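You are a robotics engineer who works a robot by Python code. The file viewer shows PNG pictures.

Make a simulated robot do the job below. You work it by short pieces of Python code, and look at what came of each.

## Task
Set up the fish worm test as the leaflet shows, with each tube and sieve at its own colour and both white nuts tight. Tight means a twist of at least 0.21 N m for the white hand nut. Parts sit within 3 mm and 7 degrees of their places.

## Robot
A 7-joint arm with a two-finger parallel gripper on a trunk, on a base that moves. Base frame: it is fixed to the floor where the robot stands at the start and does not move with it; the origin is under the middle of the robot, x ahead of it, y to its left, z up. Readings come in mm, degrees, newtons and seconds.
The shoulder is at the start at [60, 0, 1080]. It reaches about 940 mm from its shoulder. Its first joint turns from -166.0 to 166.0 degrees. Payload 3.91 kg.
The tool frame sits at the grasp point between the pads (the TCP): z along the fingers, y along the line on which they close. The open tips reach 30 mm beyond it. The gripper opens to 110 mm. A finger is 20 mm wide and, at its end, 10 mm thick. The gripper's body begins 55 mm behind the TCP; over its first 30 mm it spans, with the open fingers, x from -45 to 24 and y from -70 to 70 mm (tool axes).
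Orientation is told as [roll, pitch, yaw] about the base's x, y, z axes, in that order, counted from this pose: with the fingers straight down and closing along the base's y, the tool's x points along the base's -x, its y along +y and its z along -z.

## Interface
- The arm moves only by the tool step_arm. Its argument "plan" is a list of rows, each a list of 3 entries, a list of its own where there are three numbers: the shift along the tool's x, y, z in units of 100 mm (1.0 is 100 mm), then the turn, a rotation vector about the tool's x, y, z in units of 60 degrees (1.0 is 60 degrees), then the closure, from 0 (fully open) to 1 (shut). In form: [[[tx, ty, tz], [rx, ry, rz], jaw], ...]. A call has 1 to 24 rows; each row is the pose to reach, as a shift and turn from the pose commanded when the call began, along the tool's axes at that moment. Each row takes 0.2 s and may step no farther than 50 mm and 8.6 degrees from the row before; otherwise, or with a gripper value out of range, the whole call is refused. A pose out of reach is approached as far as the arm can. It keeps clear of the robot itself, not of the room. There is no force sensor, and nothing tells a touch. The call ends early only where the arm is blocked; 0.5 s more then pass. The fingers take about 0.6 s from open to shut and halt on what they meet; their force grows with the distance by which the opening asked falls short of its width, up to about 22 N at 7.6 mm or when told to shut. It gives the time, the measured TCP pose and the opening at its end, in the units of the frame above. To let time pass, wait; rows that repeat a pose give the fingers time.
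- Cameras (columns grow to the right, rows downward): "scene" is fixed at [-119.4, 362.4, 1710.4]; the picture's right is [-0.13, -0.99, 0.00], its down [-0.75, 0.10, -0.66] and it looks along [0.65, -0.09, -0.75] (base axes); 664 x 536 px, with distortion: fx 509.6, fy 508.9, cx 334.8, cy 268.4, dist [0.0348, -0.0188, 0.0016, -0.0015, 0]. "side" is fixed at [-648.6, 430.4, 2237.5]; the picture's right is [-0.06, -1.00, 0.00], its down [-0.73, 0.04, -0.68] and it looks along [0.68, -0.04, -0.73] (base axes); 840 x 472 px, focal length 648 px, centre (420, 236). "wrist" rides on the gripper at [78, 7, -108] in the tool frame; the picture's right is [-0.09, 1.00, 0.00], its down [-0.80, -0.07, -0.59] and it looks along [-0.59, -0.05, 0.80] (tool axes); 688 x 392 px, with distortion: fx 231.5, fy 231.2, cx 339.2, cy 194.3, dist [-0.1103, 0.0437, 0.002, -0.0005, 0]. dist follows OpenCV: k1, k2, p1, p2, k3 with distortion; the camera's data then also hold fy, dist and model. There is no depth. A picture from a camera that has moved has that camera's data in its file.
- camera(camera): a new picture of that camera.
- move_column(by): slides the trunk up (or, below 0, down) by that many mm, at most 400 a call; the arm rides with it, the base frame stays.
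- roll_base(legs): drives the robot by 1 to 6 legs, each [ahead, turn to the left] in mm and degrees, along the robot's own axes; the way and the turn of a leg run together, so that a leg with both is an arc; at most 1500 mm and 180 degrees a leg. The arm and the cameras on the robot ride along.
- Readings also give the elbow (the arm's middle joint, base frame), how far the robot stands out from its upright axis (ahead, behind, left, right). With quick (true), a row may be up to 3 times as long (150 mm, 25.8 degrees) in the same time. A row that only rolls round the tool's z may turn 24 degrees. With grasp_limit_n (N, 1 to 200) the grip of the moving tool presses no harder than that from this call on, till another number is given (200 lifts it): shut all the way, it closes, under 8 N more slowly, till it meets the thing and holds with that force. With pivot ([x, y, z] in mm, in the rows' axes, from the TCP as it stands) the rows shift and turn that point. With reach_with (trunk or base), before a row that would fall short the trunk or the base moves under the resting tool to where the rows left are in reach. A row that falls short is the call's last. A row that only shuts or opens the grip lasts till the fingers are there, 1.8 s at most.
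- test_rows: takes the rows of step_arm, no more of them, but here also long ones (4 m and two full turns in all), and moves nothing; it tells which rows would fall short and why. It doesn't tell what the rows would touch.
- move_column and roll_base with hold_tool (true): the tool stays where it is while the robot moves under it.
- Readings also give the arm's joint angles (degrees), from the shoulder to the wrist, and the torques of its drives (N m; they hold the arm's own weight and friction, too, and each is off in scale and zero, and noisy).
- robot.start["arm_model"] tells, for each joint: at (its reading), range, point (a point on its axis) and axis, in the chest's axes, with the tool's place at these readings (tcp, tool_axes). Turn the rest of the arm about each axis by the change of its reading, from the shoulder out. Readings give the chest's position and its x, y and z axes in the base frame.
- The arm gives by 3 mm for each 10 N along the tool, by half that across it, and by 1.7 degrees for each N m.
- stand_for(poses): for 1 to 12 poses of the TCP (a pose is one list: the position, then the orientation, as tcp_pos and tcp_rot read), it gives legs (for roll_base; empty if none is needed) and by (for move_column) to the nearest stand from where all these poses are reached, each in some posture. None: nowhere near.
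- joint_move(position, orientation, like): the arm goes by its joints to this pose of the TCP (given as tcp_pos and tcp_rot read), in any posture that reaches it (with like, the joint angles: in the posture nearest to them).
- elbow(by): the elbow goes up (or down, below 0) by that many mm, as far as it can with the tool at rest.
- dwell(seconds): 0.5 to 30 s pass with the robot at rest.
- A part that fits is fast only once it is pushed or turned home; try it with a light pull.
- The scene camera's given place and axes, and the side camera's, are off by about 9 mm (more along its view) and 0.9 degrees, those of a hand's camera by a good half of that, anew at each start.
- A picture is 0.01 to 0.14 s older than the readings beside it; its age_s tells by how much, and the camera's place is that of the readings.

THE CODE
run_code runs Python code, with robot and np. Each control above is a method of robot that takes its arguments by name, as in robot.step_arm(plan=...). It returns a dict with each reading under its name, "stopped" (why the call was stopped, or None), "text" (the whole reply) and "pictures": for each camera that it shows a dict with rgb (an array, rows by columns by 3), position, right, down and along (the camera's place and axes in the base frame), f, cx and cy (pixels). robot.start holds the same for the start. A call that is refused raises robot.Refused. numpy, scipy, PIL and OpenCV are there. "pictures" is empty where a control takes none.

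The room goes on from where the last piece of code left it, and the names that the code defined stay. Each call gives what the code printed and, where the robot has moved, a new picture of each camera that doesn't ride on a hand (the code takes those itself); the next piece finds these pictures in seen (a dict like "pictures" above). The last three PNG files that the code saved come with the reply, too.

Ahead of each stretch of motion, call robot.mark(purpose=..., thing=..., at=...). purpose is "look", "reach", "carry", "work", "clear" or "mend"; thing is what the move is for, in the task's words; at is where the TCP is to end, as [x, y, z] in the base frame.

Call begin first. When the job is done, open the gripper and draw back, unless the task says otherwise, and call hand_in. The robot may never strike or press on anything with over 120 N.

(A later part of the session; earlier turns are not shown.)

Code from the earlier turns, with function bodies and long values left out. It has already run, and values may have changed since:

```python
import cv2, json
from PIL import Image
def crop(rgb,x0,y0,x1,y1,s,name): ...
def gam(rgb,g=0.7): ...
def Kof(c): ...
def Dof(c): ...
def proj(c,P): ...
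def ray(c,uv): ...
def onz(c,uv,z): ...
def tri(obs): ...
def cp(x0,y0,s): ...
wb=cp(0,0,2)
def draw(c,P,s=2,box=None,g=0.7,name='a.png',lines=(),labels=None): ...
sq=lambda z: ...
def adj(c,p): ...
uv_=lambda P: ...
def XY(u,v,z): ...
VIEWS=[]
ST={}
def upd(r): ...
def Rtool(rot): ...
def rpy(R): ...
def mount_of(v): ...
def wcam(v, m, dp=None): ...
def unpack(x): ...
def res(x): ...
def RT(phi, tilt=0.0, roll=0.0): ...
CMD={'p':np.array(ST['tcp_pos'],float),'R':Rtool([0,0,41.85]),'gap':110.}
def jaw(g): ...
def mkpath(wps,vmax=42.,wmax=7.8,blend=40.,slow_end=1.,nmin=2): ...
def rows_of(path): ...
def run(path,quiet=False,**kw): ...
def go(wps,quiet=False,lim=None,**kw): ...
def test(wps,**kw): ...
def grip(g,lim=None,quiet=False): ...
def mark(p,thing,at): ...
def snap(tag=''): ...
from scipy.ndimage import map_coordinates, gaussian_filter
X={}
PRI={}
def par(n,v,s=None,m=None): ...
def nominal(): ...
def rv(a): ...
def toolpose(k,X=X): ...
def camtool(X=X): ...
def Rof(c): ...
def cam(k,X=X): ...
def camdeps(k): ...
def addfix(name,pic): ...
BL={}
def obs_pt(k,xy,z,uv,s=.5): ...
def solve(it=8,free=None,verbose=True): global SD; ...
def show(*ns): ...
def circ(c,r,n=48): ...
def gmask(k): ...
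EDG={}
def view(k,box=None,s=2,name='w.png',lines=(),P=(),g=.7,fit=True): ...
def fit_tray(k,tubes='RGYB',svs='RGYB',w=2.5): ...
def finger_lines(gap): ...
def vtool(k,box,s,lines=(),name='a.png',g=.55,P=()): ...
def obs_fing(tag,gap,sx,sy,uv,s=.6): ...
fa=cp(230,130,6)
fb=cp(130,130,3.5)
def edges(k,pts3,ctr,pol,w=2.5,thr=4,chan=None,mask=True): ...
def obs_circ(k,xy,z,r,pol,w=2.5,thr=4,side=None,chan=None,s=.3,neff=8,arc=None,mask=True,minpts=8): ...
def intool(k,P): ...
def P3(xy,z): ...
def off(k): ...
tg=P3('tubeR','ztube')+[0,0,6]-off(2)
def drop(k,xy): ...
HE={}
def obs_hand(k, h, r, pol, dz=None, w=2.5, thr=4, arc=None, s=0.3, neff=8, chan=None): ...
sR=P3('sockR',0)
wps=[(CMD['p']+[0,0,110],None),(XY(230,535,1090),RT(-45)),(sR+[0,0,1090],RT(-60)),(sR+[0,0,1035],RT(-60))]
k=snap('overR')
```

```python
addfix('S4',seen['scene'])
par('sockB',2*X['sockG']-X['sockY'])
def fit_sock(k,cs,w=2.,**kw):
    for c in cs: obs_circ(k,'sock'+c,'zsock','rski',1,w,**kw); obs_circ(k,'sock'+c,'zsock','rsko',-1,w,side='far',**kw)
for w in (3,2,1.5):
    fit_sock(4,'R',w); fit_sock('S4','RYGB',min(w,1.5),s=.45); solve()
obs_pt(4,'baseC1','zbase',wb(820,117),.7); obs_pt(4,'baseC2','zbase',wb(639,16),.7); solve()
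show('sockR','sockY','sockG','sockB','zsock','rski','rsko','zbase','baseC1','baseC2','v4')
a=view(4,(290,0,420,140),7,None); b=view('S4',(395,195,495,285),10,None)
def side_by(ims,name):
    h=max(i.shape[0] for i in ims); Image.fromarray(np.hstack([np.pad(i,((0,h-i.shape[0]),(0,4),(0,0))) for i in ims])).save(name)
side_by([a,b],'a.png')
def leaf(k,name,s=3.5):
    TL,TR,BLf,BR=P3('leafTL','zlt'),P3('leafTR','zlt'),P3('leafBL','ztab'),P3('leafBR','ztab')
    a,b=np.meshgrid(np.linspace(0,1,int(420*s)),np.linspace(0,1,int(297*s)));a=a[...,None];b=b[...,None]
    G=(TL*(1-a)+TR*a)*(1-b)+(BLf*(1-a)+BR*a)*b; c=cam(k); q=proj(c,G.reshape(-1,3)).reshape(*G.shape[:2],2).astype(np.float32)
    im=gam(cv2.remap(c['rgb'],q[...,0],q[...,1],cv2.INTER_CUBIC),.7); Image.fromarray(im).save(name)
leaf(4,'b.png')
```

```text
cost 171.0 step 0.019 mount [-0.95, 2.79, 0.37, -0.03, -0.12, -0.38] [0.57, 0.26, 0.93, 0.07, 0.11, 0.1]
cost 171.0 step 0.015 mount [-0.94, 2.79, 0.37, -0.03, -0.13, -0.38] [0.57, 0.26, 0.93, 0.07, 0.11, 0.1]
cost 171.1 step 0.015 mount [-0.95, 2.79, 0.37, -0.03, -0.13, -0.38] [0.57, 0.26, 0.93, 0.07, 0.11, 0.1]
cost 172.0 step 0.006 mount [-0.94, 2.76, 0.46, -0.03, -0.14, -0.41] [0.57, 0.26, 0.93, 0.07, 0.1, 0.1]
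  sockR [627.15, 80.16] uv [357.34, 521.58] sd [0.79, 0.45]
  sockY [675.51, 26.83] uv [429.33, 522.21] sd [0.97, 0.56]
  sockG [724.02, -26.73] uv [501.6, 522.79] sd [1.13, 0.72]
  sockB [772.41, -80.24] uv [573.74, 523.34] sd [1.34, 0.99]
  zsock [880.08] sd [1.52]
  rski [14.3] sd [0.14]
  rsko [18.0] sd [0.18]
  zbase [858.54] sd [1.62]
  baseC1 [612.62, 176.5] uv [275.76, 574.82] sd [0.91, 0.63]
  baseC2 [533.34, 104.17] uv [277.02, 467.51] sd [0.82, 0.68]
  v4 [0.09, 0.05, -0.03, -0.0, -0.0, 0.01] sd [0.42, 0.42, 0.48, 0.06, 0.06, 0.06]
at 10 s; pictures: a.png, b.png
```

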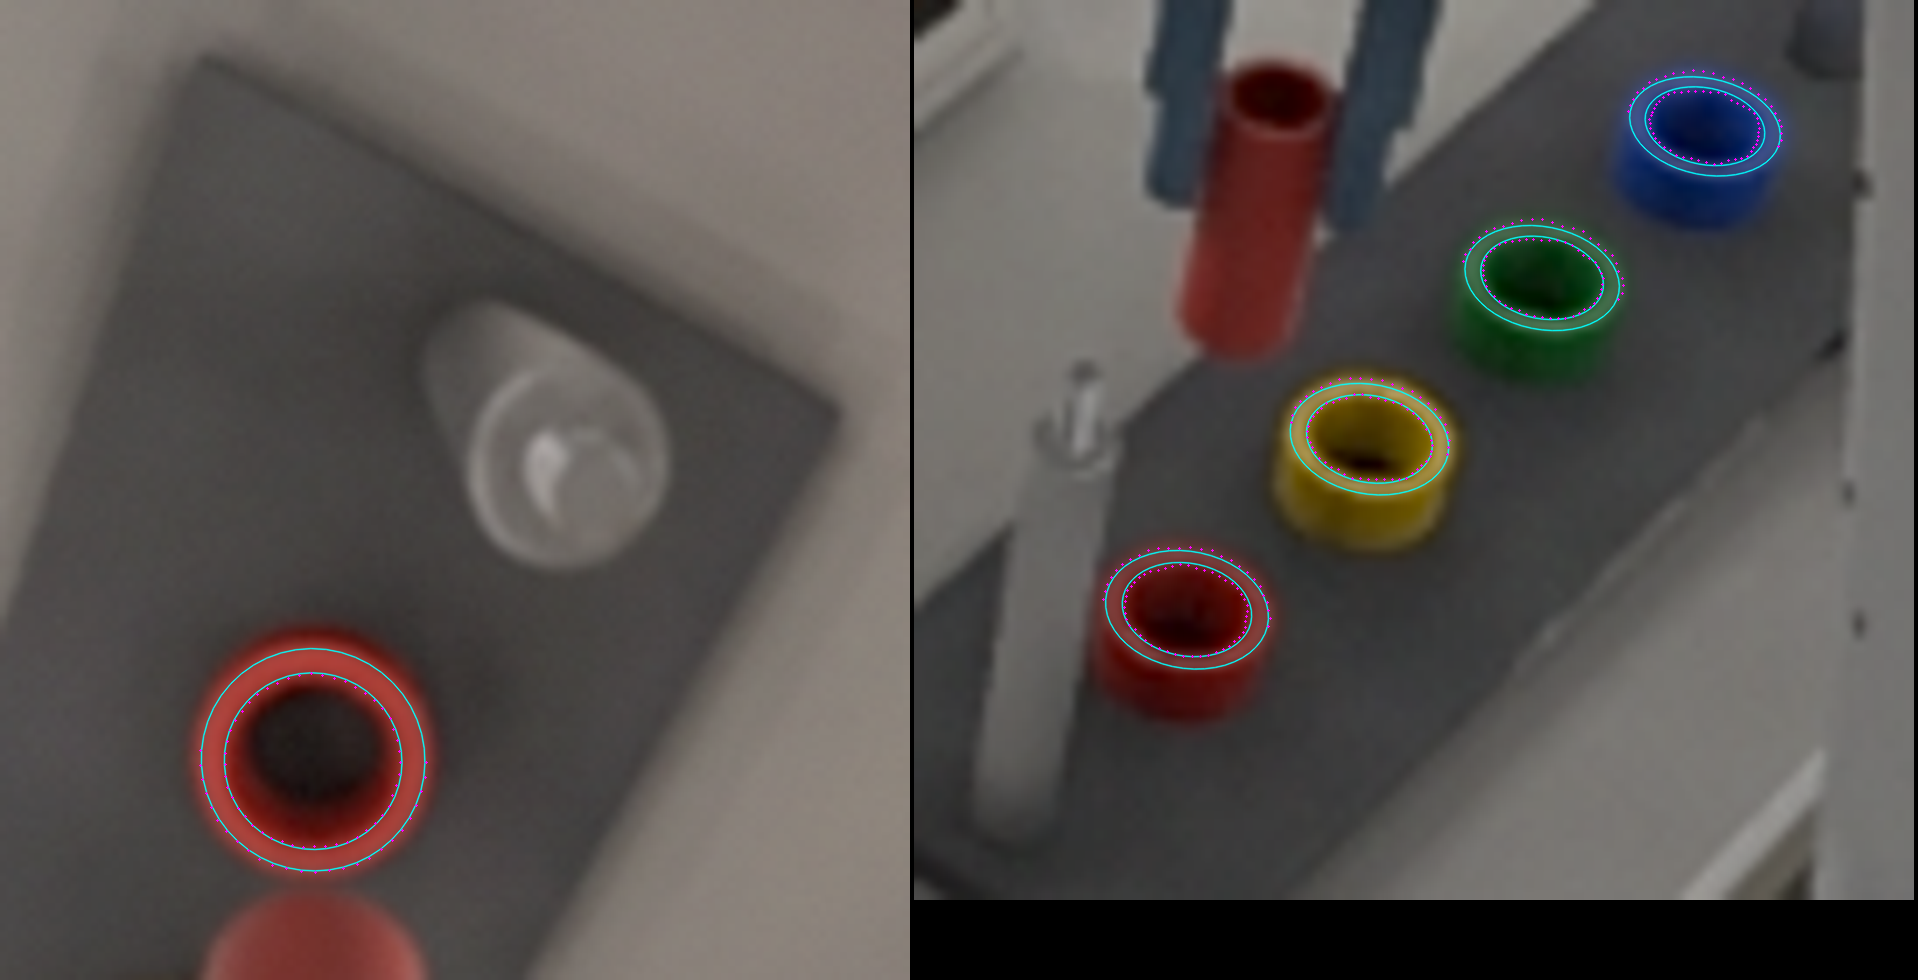

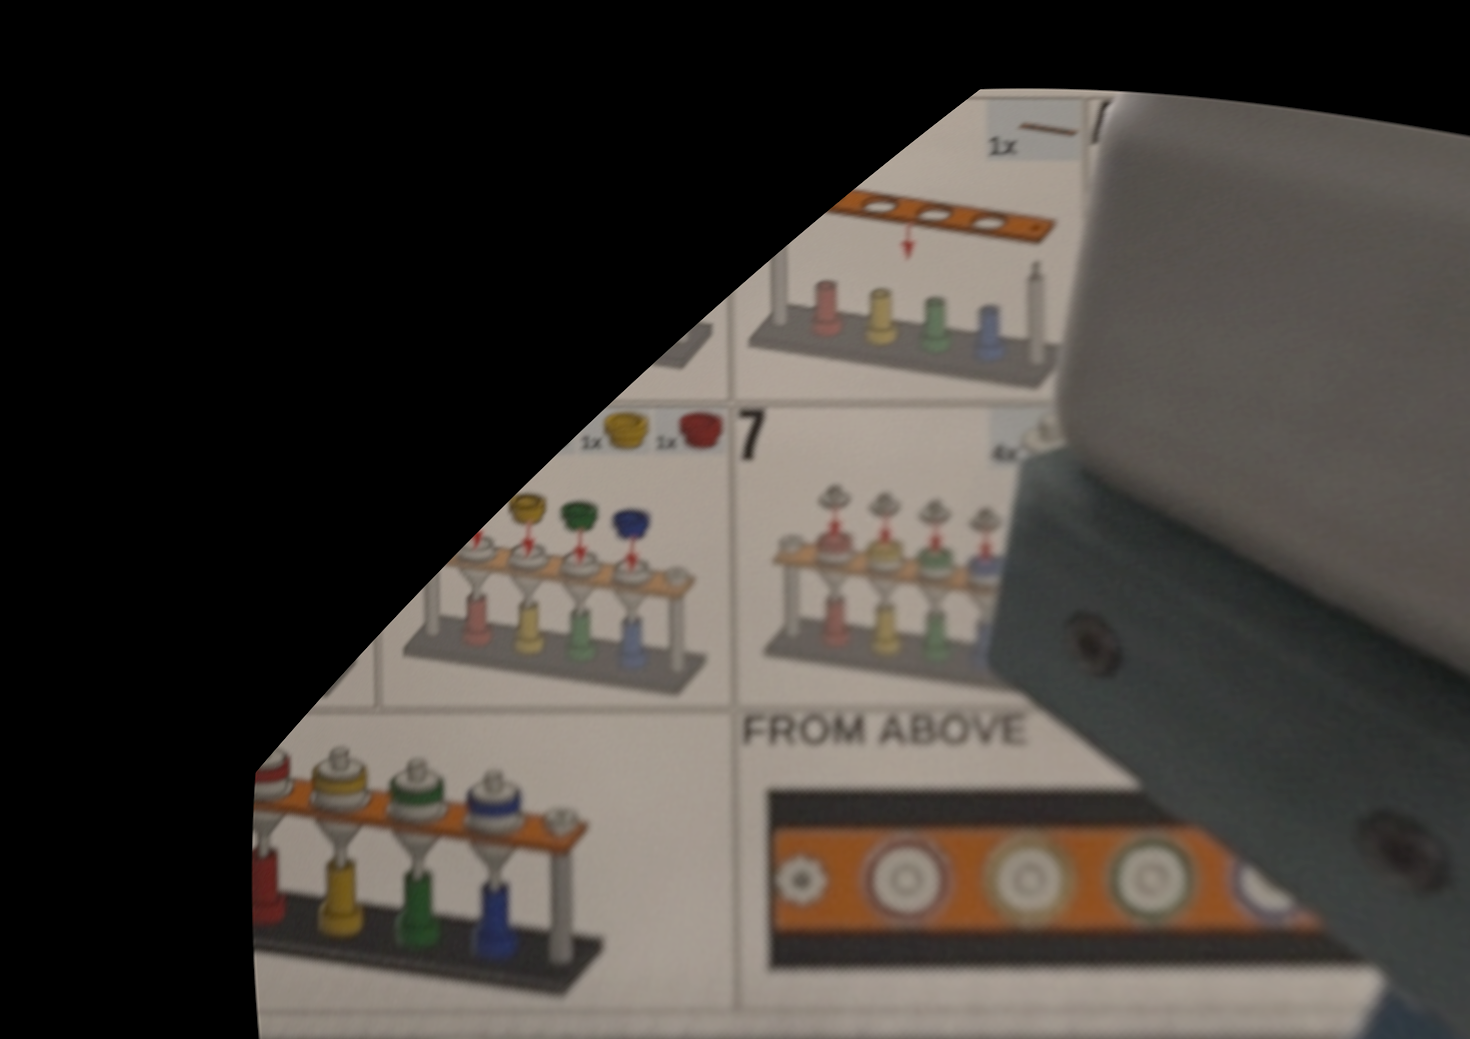

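```python
pa=cp(290,0,7); pb=cp(395,195,10)
par('zsh',978.); par('rpost',10.)
obs_pt(4,'post1top','zsh',pa(567,465),.5); obs_pt(4,'post1top','zpost',pa(593,483),.7)
obs_pt('S4','post1top','zsh',pb(1076-914,437),.5); obs_pt('S4','post1top','zpost',pb(1085-914,373),.5)
solve(); obs_circ(4,'post1top','zsh','rpost',-1,2,side='far'); solve()
show('post1top','zsh','zpost','rpost'); print('post in tool',intool(4,P3('post1top','zpost')),'socket',intool(4,P3('sockR','zsock')))
def place_at(k,xy,z,h,R=None):
    # commanded TCP so that the tool point h ends at (xy,z)
    p,Rk=toolpose(k)
    if R is not None: Rk=Rk@VIEWS[k]['cmdR'].T@R
    return P3(xy,z)-Rk@np.array(h)-off(k)
hb=X['hR']+[0,0,60]
tg=place_at(4,'sockR',X['zsock'][0]+25,hb); print(tg)
go([(tg,None)])
k=snap('hoverR'); nominal()
arcn=lambda d,e:(d@toolpose(k)[1][:,0])>.15
for w in (2.5,1.5):
    obs_circ(k,'sockR','zsock','rski',1,w,arc=arcn); obs_circ(k,'sockR','zsock','rsko',-1,w,arc=arcn); solve()
print('socket in tool',intool(k,P3('sockR','zsock')),'tube bottom',X['hR']+[0,0,60],off(k))
p,R=toolpose(k)
view(k,(250,0,470,230),4.5,'a.png',lines=[circ(X['hR']+[0,0,60],12)@R.T+p,circ(P3('post1top','zsh'),X['rpost'][0])]);
```

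```text
cost 175.0 step 0.01 mount [-0.96, 2.78, 0.41, -0.02, -0.13, -0.4] [0.57, 0.25, 0.92, 0.07, 0.1, 0.1]
cost 175.5 step 0.019 mount [-0.96, 2.78, 0.4, -0.02, -0.13, -0.4] [0.57, 0.25, 0.92, 0.07, 0.1, 0.1]
  post1top [584.87, 125.9] uv [295.08, 520.44] sd [0.75, 0.43]
  zsh [981.1] sd [2.0]
  zpost [997.71] sd [1.78]
  rpost [8.8] sd [0.23]
post in tool [55.8 28.5 37.3] socket [  1.5  -1.5 155.2]
[626.5  79.7 971.6]
rows 2 t 10.7 uvz [356.2 521.4 971.4] err [-1.1  0.6 -0.2] [-0.13, -0.06, -0.0] gap 24.0 q [21.2, 19.4, -21.9, 124.0, 11.4, 38.4, 9.2] tq [-0.19, -9.69, -1.66, -3.57, 0.02, -0.04, 0.1] chestz 1079.4
cost 179.3 step 0.018 mount [-0.96, 2.59, 0.41, -0.03, -0.15, -0.41] [0.56, 0.25, 0.91, 0.07, 0.1, 0.1]
cost 179.2 step 0.014 mount [-0.97, 2.59, 0.41, -0.03, -0.15, -0.41] [0.56, 0.25, 0.91, 0.07, 0.1, 0.1]
socket in tool [-1.1 -0.2 91.3] tube bottom [-0.5  0.  66.8] [-0.1  1.3 -0.5]
at 11 s; pictures: scene, side, a.png
```

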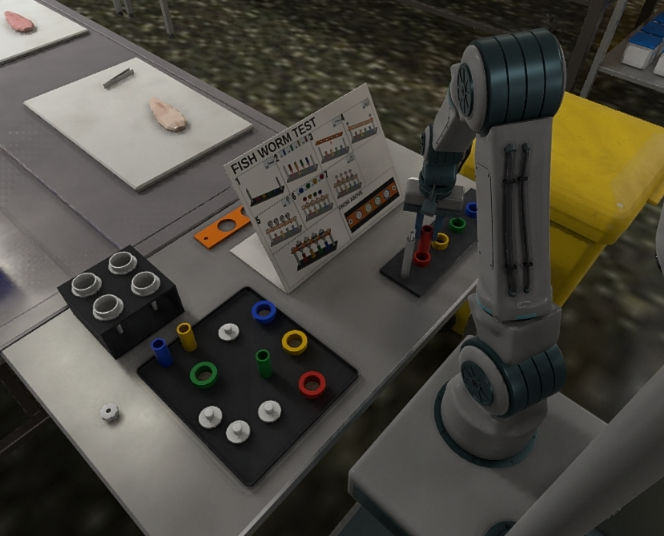

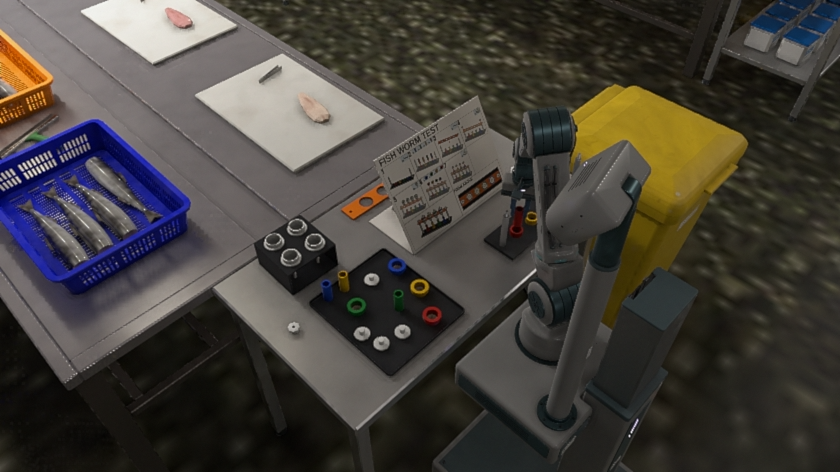

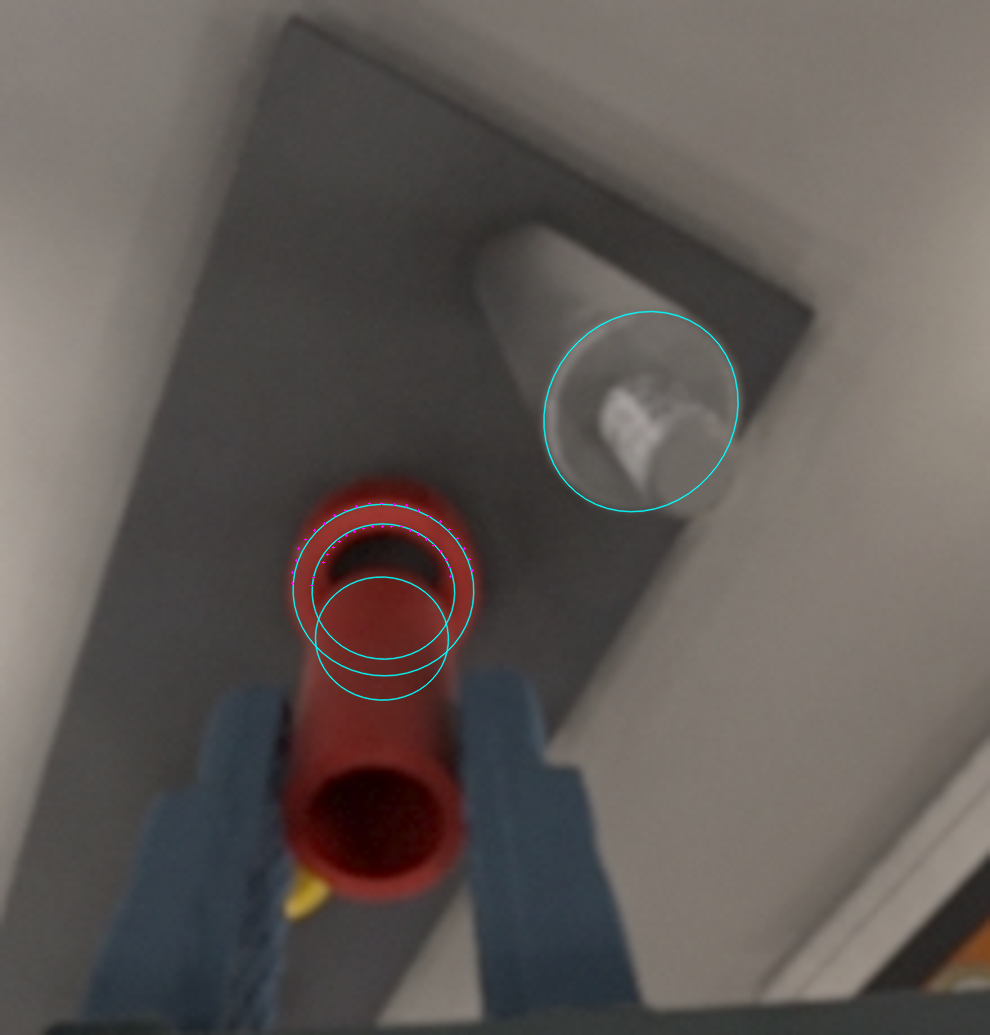

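```python
pa=cp(250,0,4.5)
obs_pt(5,'post1top','zsh',pa(641,411),.6); obs_pt(5,'post1top','zpost',pa(688,465),.9)
obs_pt(5,'baseC1','zbase',pa(812,316),.7); obs_pt(5,'baseC2','zbase',pa(292,19),.7); solve()
show('zbase','zsock','zsh','zpost')
hb=X['hR']+[.3,0,60]
tg=place_at(5,'sockR',X['zbase'][0]-.5,hb); print(tg)
go([(tg,None)],vmax=14,slow_end=1.5)
k=snap('inR'); nominal()
p,R=toolpose(k)
view(k,(250,0,470,230),4.5,'a.png',lines=[circ(X['hR'],12)@R.T+p,circ(P3('sockR','zsock'),18),circ(P3('post1top','zsh'),X['rpost'][0]),circ(P3('post1top','zpost'),4)]);
```

```text
cost 181.7 step 0.009 mount [-0.93, 2.57, 0.4, -0.03, -0.16, -0.42] [0.55, 0.24, 0.91, 0.07, 0.1, 0.09]
  zbase [858.79] sd [1.54]
  zsock [879.98] sd [1.42]
  zsh [980.67] sd [1.8]
  zpost [998.54] sd [1.57]
[627.2  79.3 925.8]
rows 5 t 11.8 uvz [358.9 521.5 930.3] err [0.9 0.5 4.5] [0.1, -0.35, 0.0] gap 24.0 q [23.8, 24.5, -19.4, 125.2, 15.1, 32.2, 5.7] tq [0.36, -6.16, -1.42, -1.67, 0.04, -0.12, 0.17] chestz 1080.7
at 12 s; pictures: scene, side, a.png
```

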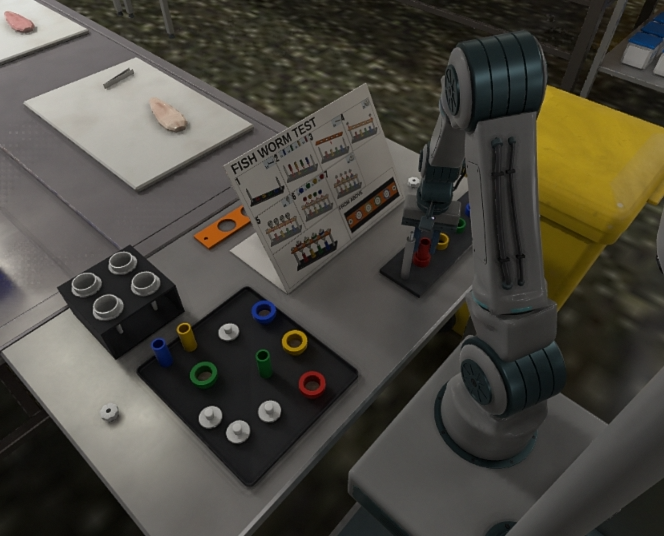

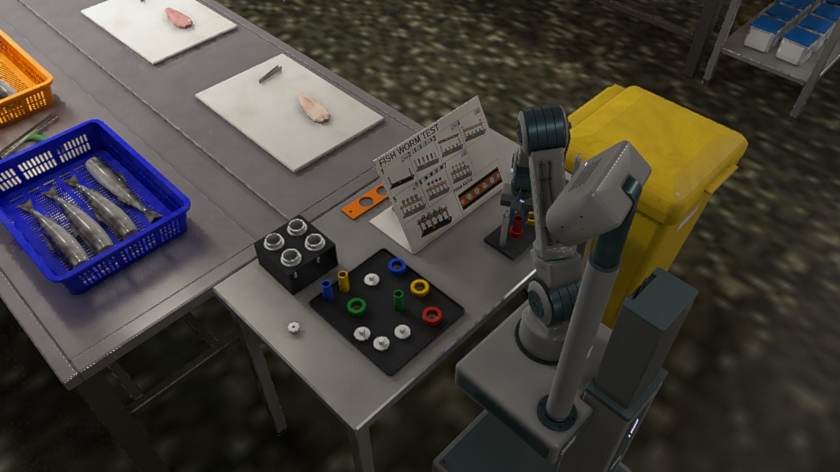

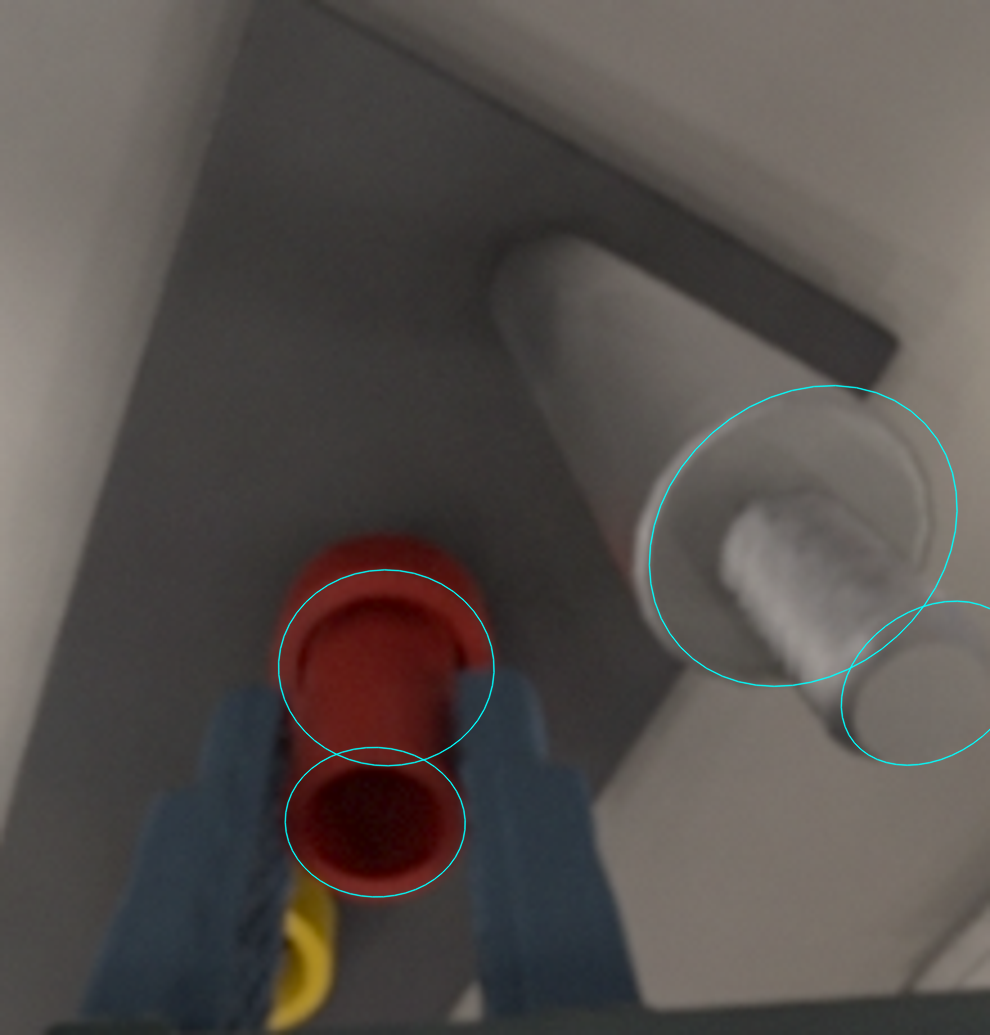

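```python
mark('clear','red tube',CMD['p']+[0,0,125])
run([(CMD['p']+[0,0,3.5],CMD['R'],15.),(CMD['p']+[0,0,4],CMD['R'],44.),(CMD['p']+[0,0,4],CMD['R'],44.)],quiet=True)
tG=P3('tubeG',0)
mark('reach','green tube',tG+[0,0,920])
p0=CMD['p'].copy()
go([(np.r_[p0[:2],1075],None,44),(XY(230,535,1075),RT(-45)),(tG+[0,0,1040],RT(0)),(tG+[0,0,972],RT(0))],blend=45)
k=snap('aboveG'); nominal()
for w in (3,1.5): fit_tray(k,'G','RYBG',w); solve()
print(k,intool(k,P3('tubeG','ztube')),off(k))
view(k,None,2,'w.png');
```

```text
rows 16 t 16.5 uvz [-65.4 576.  970.9] err [ 0.7  1.2 -1.1] [-0.13, 0.15, 0.1] gap 43.9 q [-18.0, 18.0, 7.4, 124.4, -3.5, 38.0, 27.8] tq [0.56, -9.83, -0.51, -3.45, 0.12, 0.02, -0.02] chestz 1079.8
cost 193.9 step 0.015 mount [-1.04, 2.58, 0.4, -0.01, -0.17, -0.43] [0.54, 0.24, 0.9, 0.07, 0.09, 0.09]
cost 194.0 step 0.006 mount [-1.04, 2.57, 0.4, -0.01, -0.17, -0.43] [0.54, 0.24, 0.9, 0.07, 0.09, 0.09]
7 [ 0.8  0.1 57. ] [ 1.   0.6 -0.9]
at 16 s; pictures: scene, side, w.png
```

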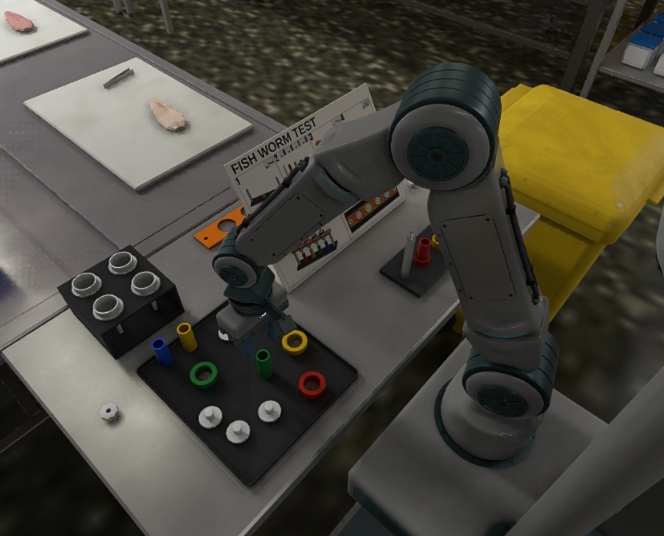

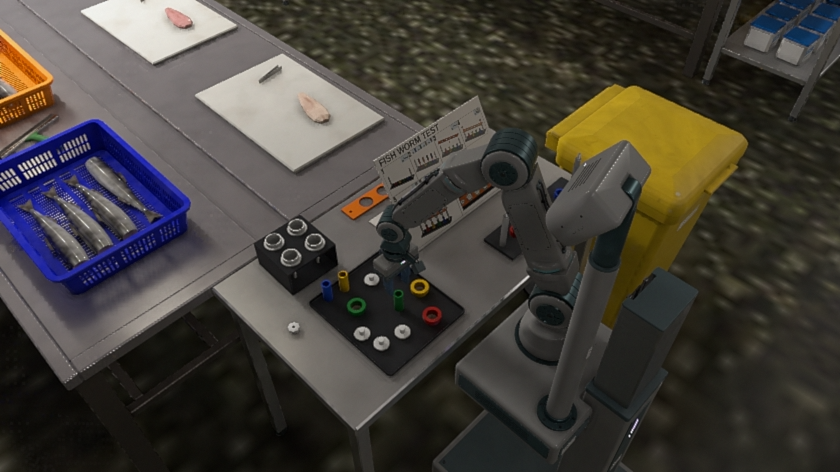

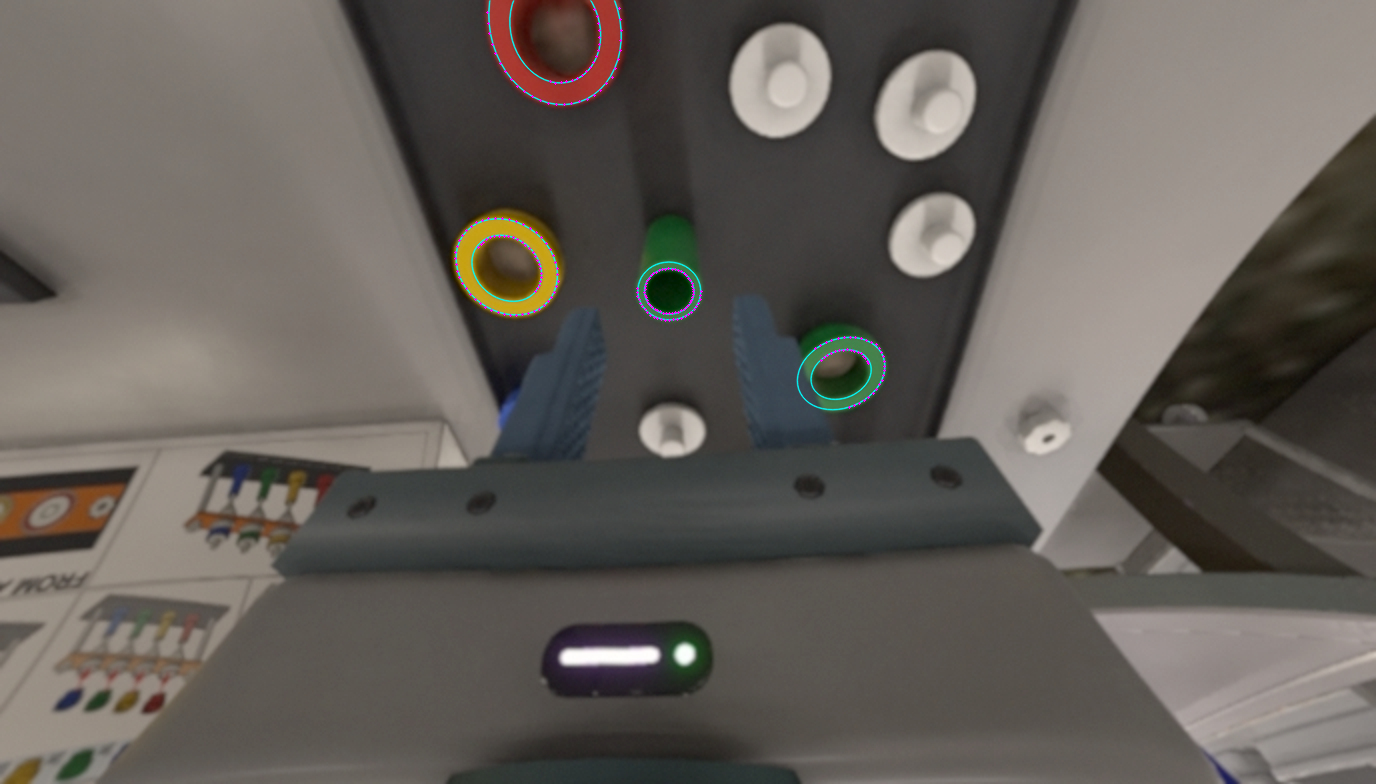

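```python
def pick_tube(c,k,name):
    tg=P3('tube'+c,'ztube')+[0,0,6.5]-.5*off(k)
    mark('reach',name,tg)
    go([(tg,None,42)],quiet=True); grip(15)
    k=snap('grip'+c); nominal(); h='h'+c
    par(h,[0,0,6.5],[50,.15,50])
    for w in (3,1.5):
        obs_hand(k,h,'rti',1,w=w); solve(free=[h],verbose=False)
        BL[h+'z']=([h,'ztube','v%d'%k],lambda X,k=k,h=h:(toolpose(k,X)[0][2]-X[h][2]-X['ztube'])/.2)
    fit_tray(k,'','RYGB',2); solve(); show(h); return k
k=pick_tube('G',7,'green tube')
sG=P3('sockG',0)
wps=[(CMD['p']+[0,0,110],None),(XY(230,535,1090),None),(sG+[0,0,1090],None),(sG+[0,0,1000],None)]
mark('carry','green tube',sG+[0,0,929])
go(wps,blend=60)
k=snap('overG'); nominal()
for w in (3,1.5): fit_sock(k,'YB',w); obs_circ(k,'sockG','zsock','rski',1,w,arc=arcn); obs_circ(k,'sockG','zsock','rsko',-1,w,arc=arcn); solve()
print(k,'socket in tool',intool(k,P3('sockG','zsock')),off(k))
view(k,None,2,'w.png',lines=[circ(P3('post1top','zsh'),9)]);
```

```text
rows 1 t 18.0 uvz [-65.9 575.7 922.3] err [0.2 1.5 1.2] [0.01, 0.14, 0.1] gap 23.6 q [-19.1, 24.2, 6.3, 126.2, -5.0, 29.9, 29.2] tq [0.23, -10.15, -0.43, -3.09, 0.05, 0.04, 0.02] chestz 1079.8
cost 212.8 step 0.011 mount [-0.97, 2.58, 0.21, -0.0, -0.19, -0.43] [0.53, 0.22, 0.89, 0.06, 0.09, 0.09]
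  hG [0.58, 0.0, 6.94] sd [0.57, 0.11, 1.01]
rows 19 t 22.3 uvz [ 502.4  521.8 1000.7] err [ 0.7 -1.2  0.7] [-0.07, 0.07, 0.1] gap 23.6 q [36.1, 29.5, -22.1, 101.4, 13.6, 51.8, -64.0] tq [-0.13, -12.66, -2.21, -4.2, -0.06, 0.13, 0.06] chestz 1079.9
cost 224.0 step 0.012 mount [-0.87, 2.52, 0.29, -0.0, -0.18, -0.42] [0.48, 0.21, 0.84, 0.06, 0.09, 0.08]
cost 223.3 step 0.005 mount [-0.87, 2.52, 0.29, -0.0, -0.18, -0.42] [0.48, 0.21, 0.84, 0.06, 0.09, 0.08]
9 socket in tool [ -0.4   0.3 120.5] [-0.  -0.6  0.6]
at 22 s; pictures: scene, side, w.png
```

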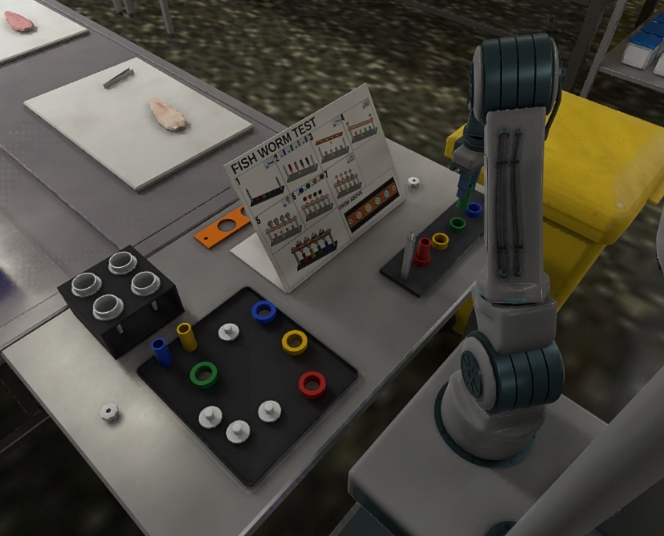

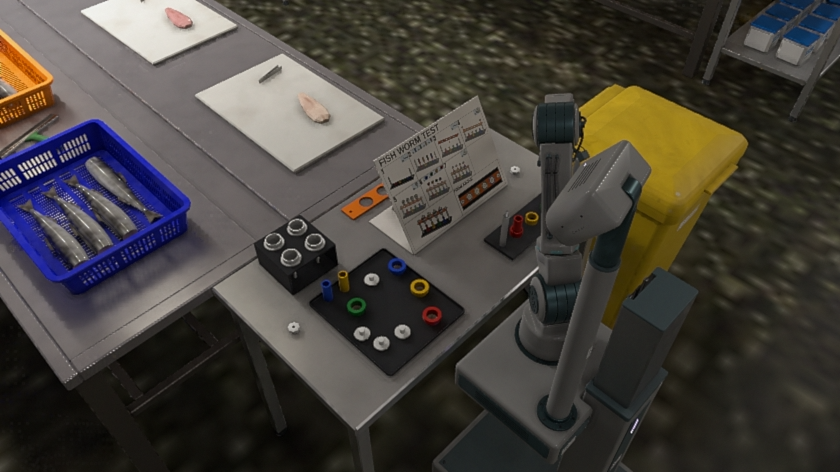

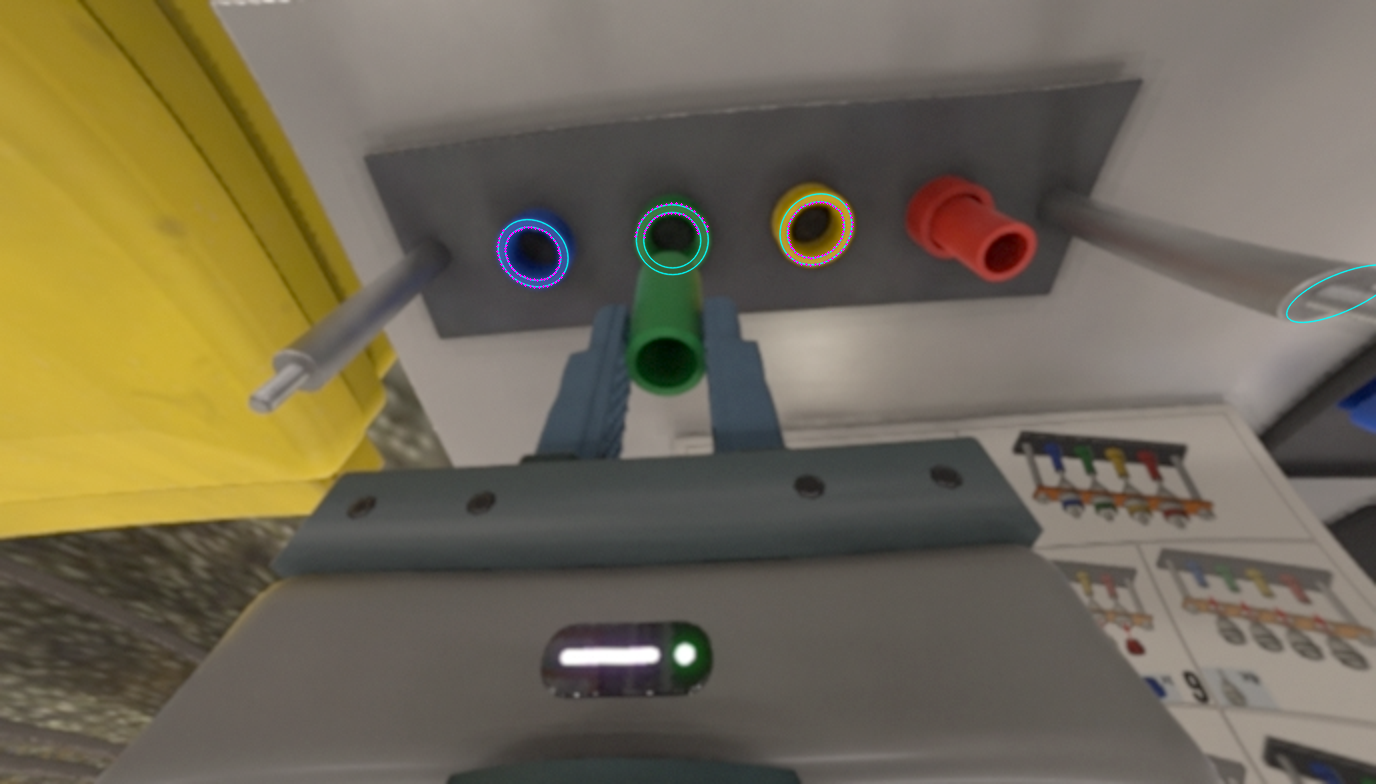

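```python
def set_tube(c,k,name):
    tg=place_at(k,'sock'+c,921.8,X['h'+c]+[.4,0,0])
    go([(tg+[0,0,30],None),(tg,None)],vmax=22,slow_end=2.5,blend=5)
    e=ST['tcp_pos'][2]-tg[2]; k2=snap('in'+c); nominal()
    print('top z',toolpose(k2)[0][2]-X['h'+c][2])
    if e>4.5: raise RuntimeError('not seated')
    mark('clear',name,CMD['p']+[0,0,125])
    run([(CMD['p']+[0,0,1],CMD['R'],44.),(CMD['p']+[0,0,1],CMD['R'],44.)],quiet=True)
    return k2
k2=set_tube('G',9,'green tube')
tY=P3('tubeY',0)
mark('reach','yellow tube',tY+[0,0,920])
p0=CMD['p'].copy()
go([(np.r_[p0[:2],1065],None,44),(XY(230,545,1065),RT(10)),(tY+[0,0,1040],RT(25)),(tY+[0,0,972],RT(25),40)],blend=50)
k=snap('aboveY'); nominal()
for w in (3,1.5): fit_tray(k,'YB','RYBG',w); solve()
print(k,intool(k,P3('tubeY','ztube')),intool(k,P3('tubeB','ztube')),off(k))
view(k2,None,2,'a.png');view(k,None,2,'w.png');
```

```text
rows 6 t 23.7 uvz [500.8 524.4 931.7] err [-0.5  0.3  3.5] [-0.07, 0.07, 0.3] gap 23.6 q [37.1, 36.1, -20.6, 103.9, 17.5, 43.3, -66.9] tq [0.31, -10.27, -1.8, -2.73, 0.08, -0.21, -0.02] chestz 1080.4
top z 924.8360867684129
rows 21 t 29.3 uvz [-124.4  727.6  972.5] err [1.2 0.1 0.5] [0.09, -0.04, 0.2] gap 39.9 q [-22.0, 36.9, 2.3, 90.7, -1.8, 52.3, -0.1] tq [0.44, -14.66, -0.54, -4.2, 0.1, 0.0, 0.0] chestz 1078.5
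cost 239.7 step 0.019 mount [-1.09, 2.69, 0.42, 0.05, -0.14, -0.39] [0.45, 0.2, 0.82, 0.06, 0.08, 0.07]
cost 237.7 step 0.016 mount [-1.1, 2.69, 0.42, 0.05, -0.14, -0.39] [0.45, 0.2, 0.82, 0.06, 0.08, 0.07]
11 [ 0.3  0.1 58.6] [-28.1  44.9  58.7] [ 0.4 -0.1  0.7]
at 29 s; pictures: scene, side, a.png, w.png
```

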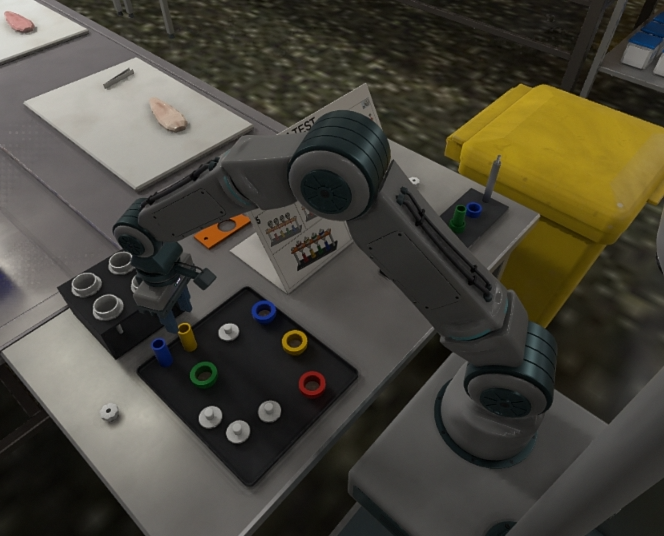

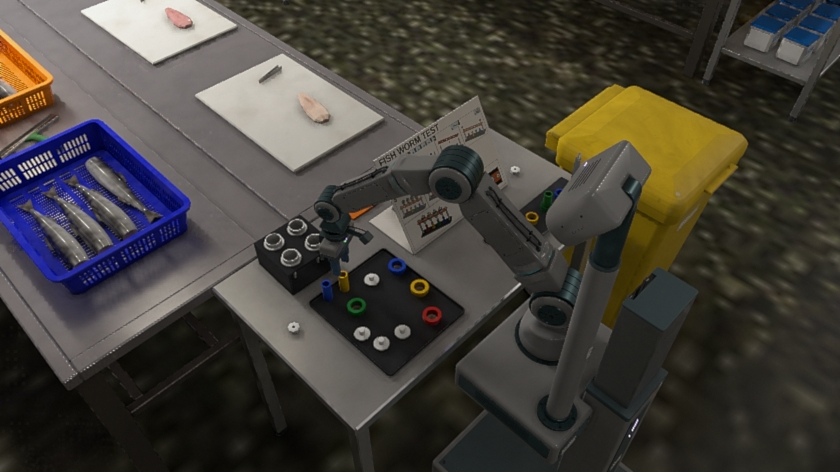

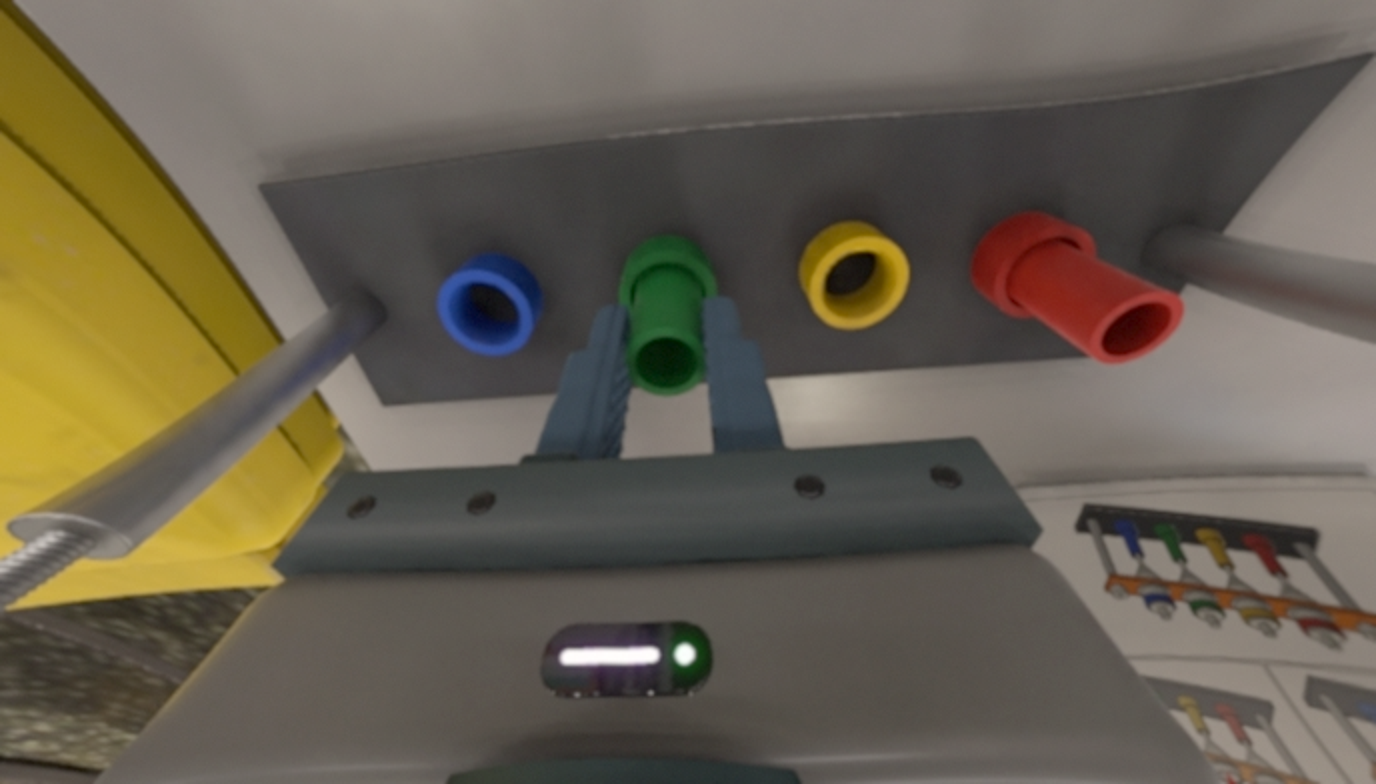

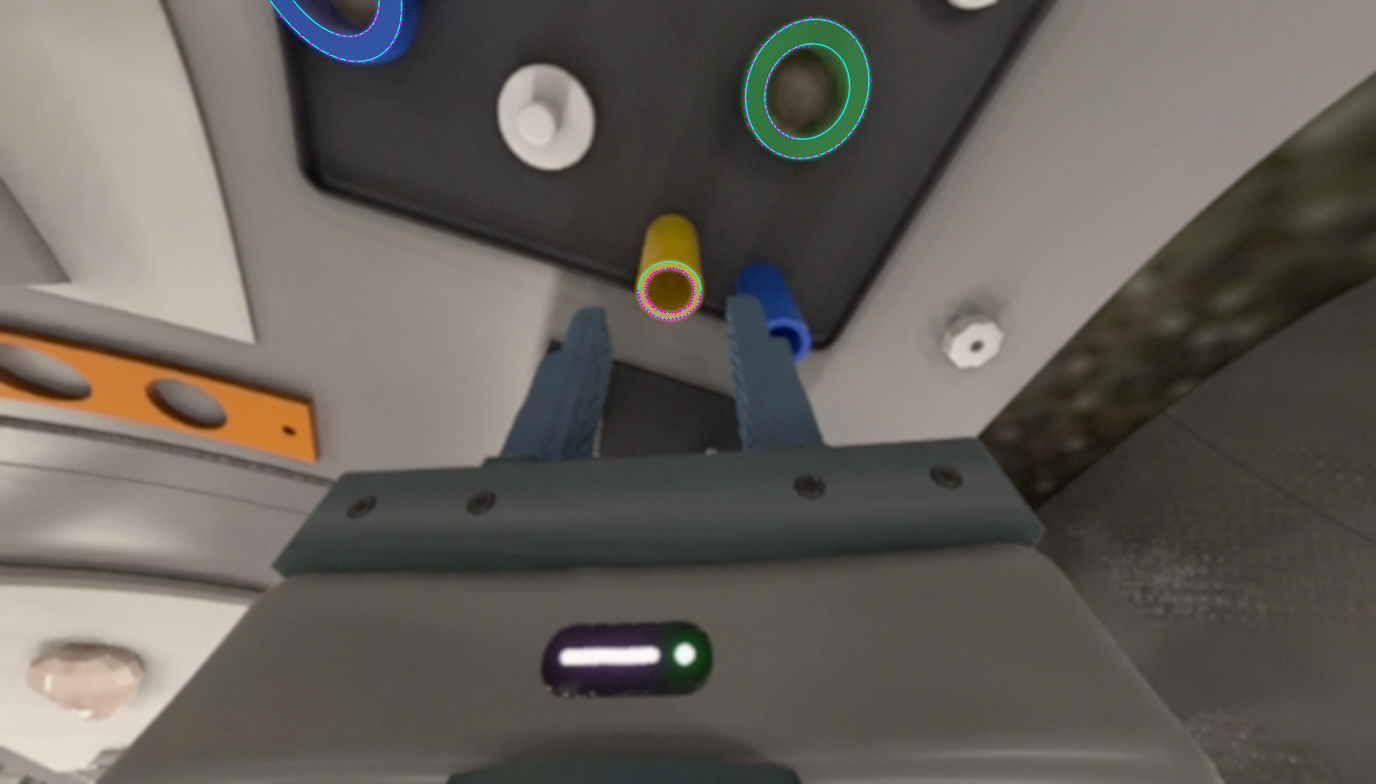

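```python
def pick_tube(c,k,name,svs='RYGB'):
    tg=P3('tube'+c,'ztube')+[0,0,6.5]-.5*off(k)
    mark('reach',name,tg)
    go([(tg,None,40)],quiet=True); grip(15)
    k=snap('grip'+c); nominal(); h='h'+c
    par(h,[0,0,6.5],[50,.15,50])
    BL[h+'z']=([h,'ztube','v%d'%k],lambda X,k=k,h=h:(toolpose(k,X)[0][2]-X[h][2]-X['ztube'])/.2)
    for w in (3,1.5):
        obs_hand(k,h,'rti',1,w=w); solve(free=[h],verbose=False)
    fit_tray(k,'',svs,2); solve(); show(h); return k
k=pick_tube('Y',11,'yellow tube','G')
sY=P3('sockY',0)
wps=[(CMD['p']+[0,0,110],None),(XY(220,545,1090),RT(5)),(sY+[0,0,1090],RT(0)),(sY+[0,0,1000],None)]
mark('carry','yellow tube',sY+[0,0,930])
go(wps,blend=55)
k=snap('overY'); nominal()
for w in (3,1.5): fit_sock(10,'YB',w); fit_sock(k,'B',w); obs_circ(k,'sockY','zsock','rski',1,w,arc=arcn); obs_circ(k,'sockY','zsock','rsko',-1,w,arc=arcn); solve()
print(k,'socket in tool',intool(k,P3('sockY','zsock')),off(k))
view(k,None,2,'w.png',lines=[circ(P3('post1top','zsh'),9)]);
```

```text
rows 1 t 30.7 uvz [-125.1  727.8  920.8] err [0.3 0.5 0.6] [0.09, -0.04, 0.2] gap 23.9 q [-22.1, 41.4, 2.2, 92.4, -2.0, 46.2, 0.1] tq [0.22, -14.76, -0.36, -4.23, 0.04, 0.07, 0.04] chestz 1078.5
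cost 248.7 step 0.012 mount [-1.17, 2.83, 0.42, 0.08, -0.15, -0.38] [0.44, 0.19, 0.81, 0.06, 0.08, 0.07]
  hY [0.18, -0.07, 6.3] sd [0.52, 0.11, 0.95]
rows 20 t 35.2 uvz [ 430.1  521.1 1000.4] err [ 0.4 -1.3  0.4] [-0.21, 0.08, 0.1] gap 23.9 q [27.8, 22.7, -23.6, 112.8, 11.9, 46.9, -57.8] tq [-0.04, -10.61, -2.19, -4.1, -0.04, 0.16, 0.1] chestz 1078.6
cost 270.6 step 0.019 mount [-1.04, 2.8, 0.42, 0.07, -0.17, -0.39] [0.43, 0.18, 0.8, 0.05, 0.07, 0.07]
cost 270.7 step 0.004 mount [-1.04, 2.8, 0.43, 0.07, -0.17, -0.39] [0.43, 0.18, 0.8, 0.05, 0.07, 0.07]
13 socket in tool [ -1.3   0.7 120.1] [-0.4 -0.8  0.5]
at 35 s; pictures: scene, side, w.png
```

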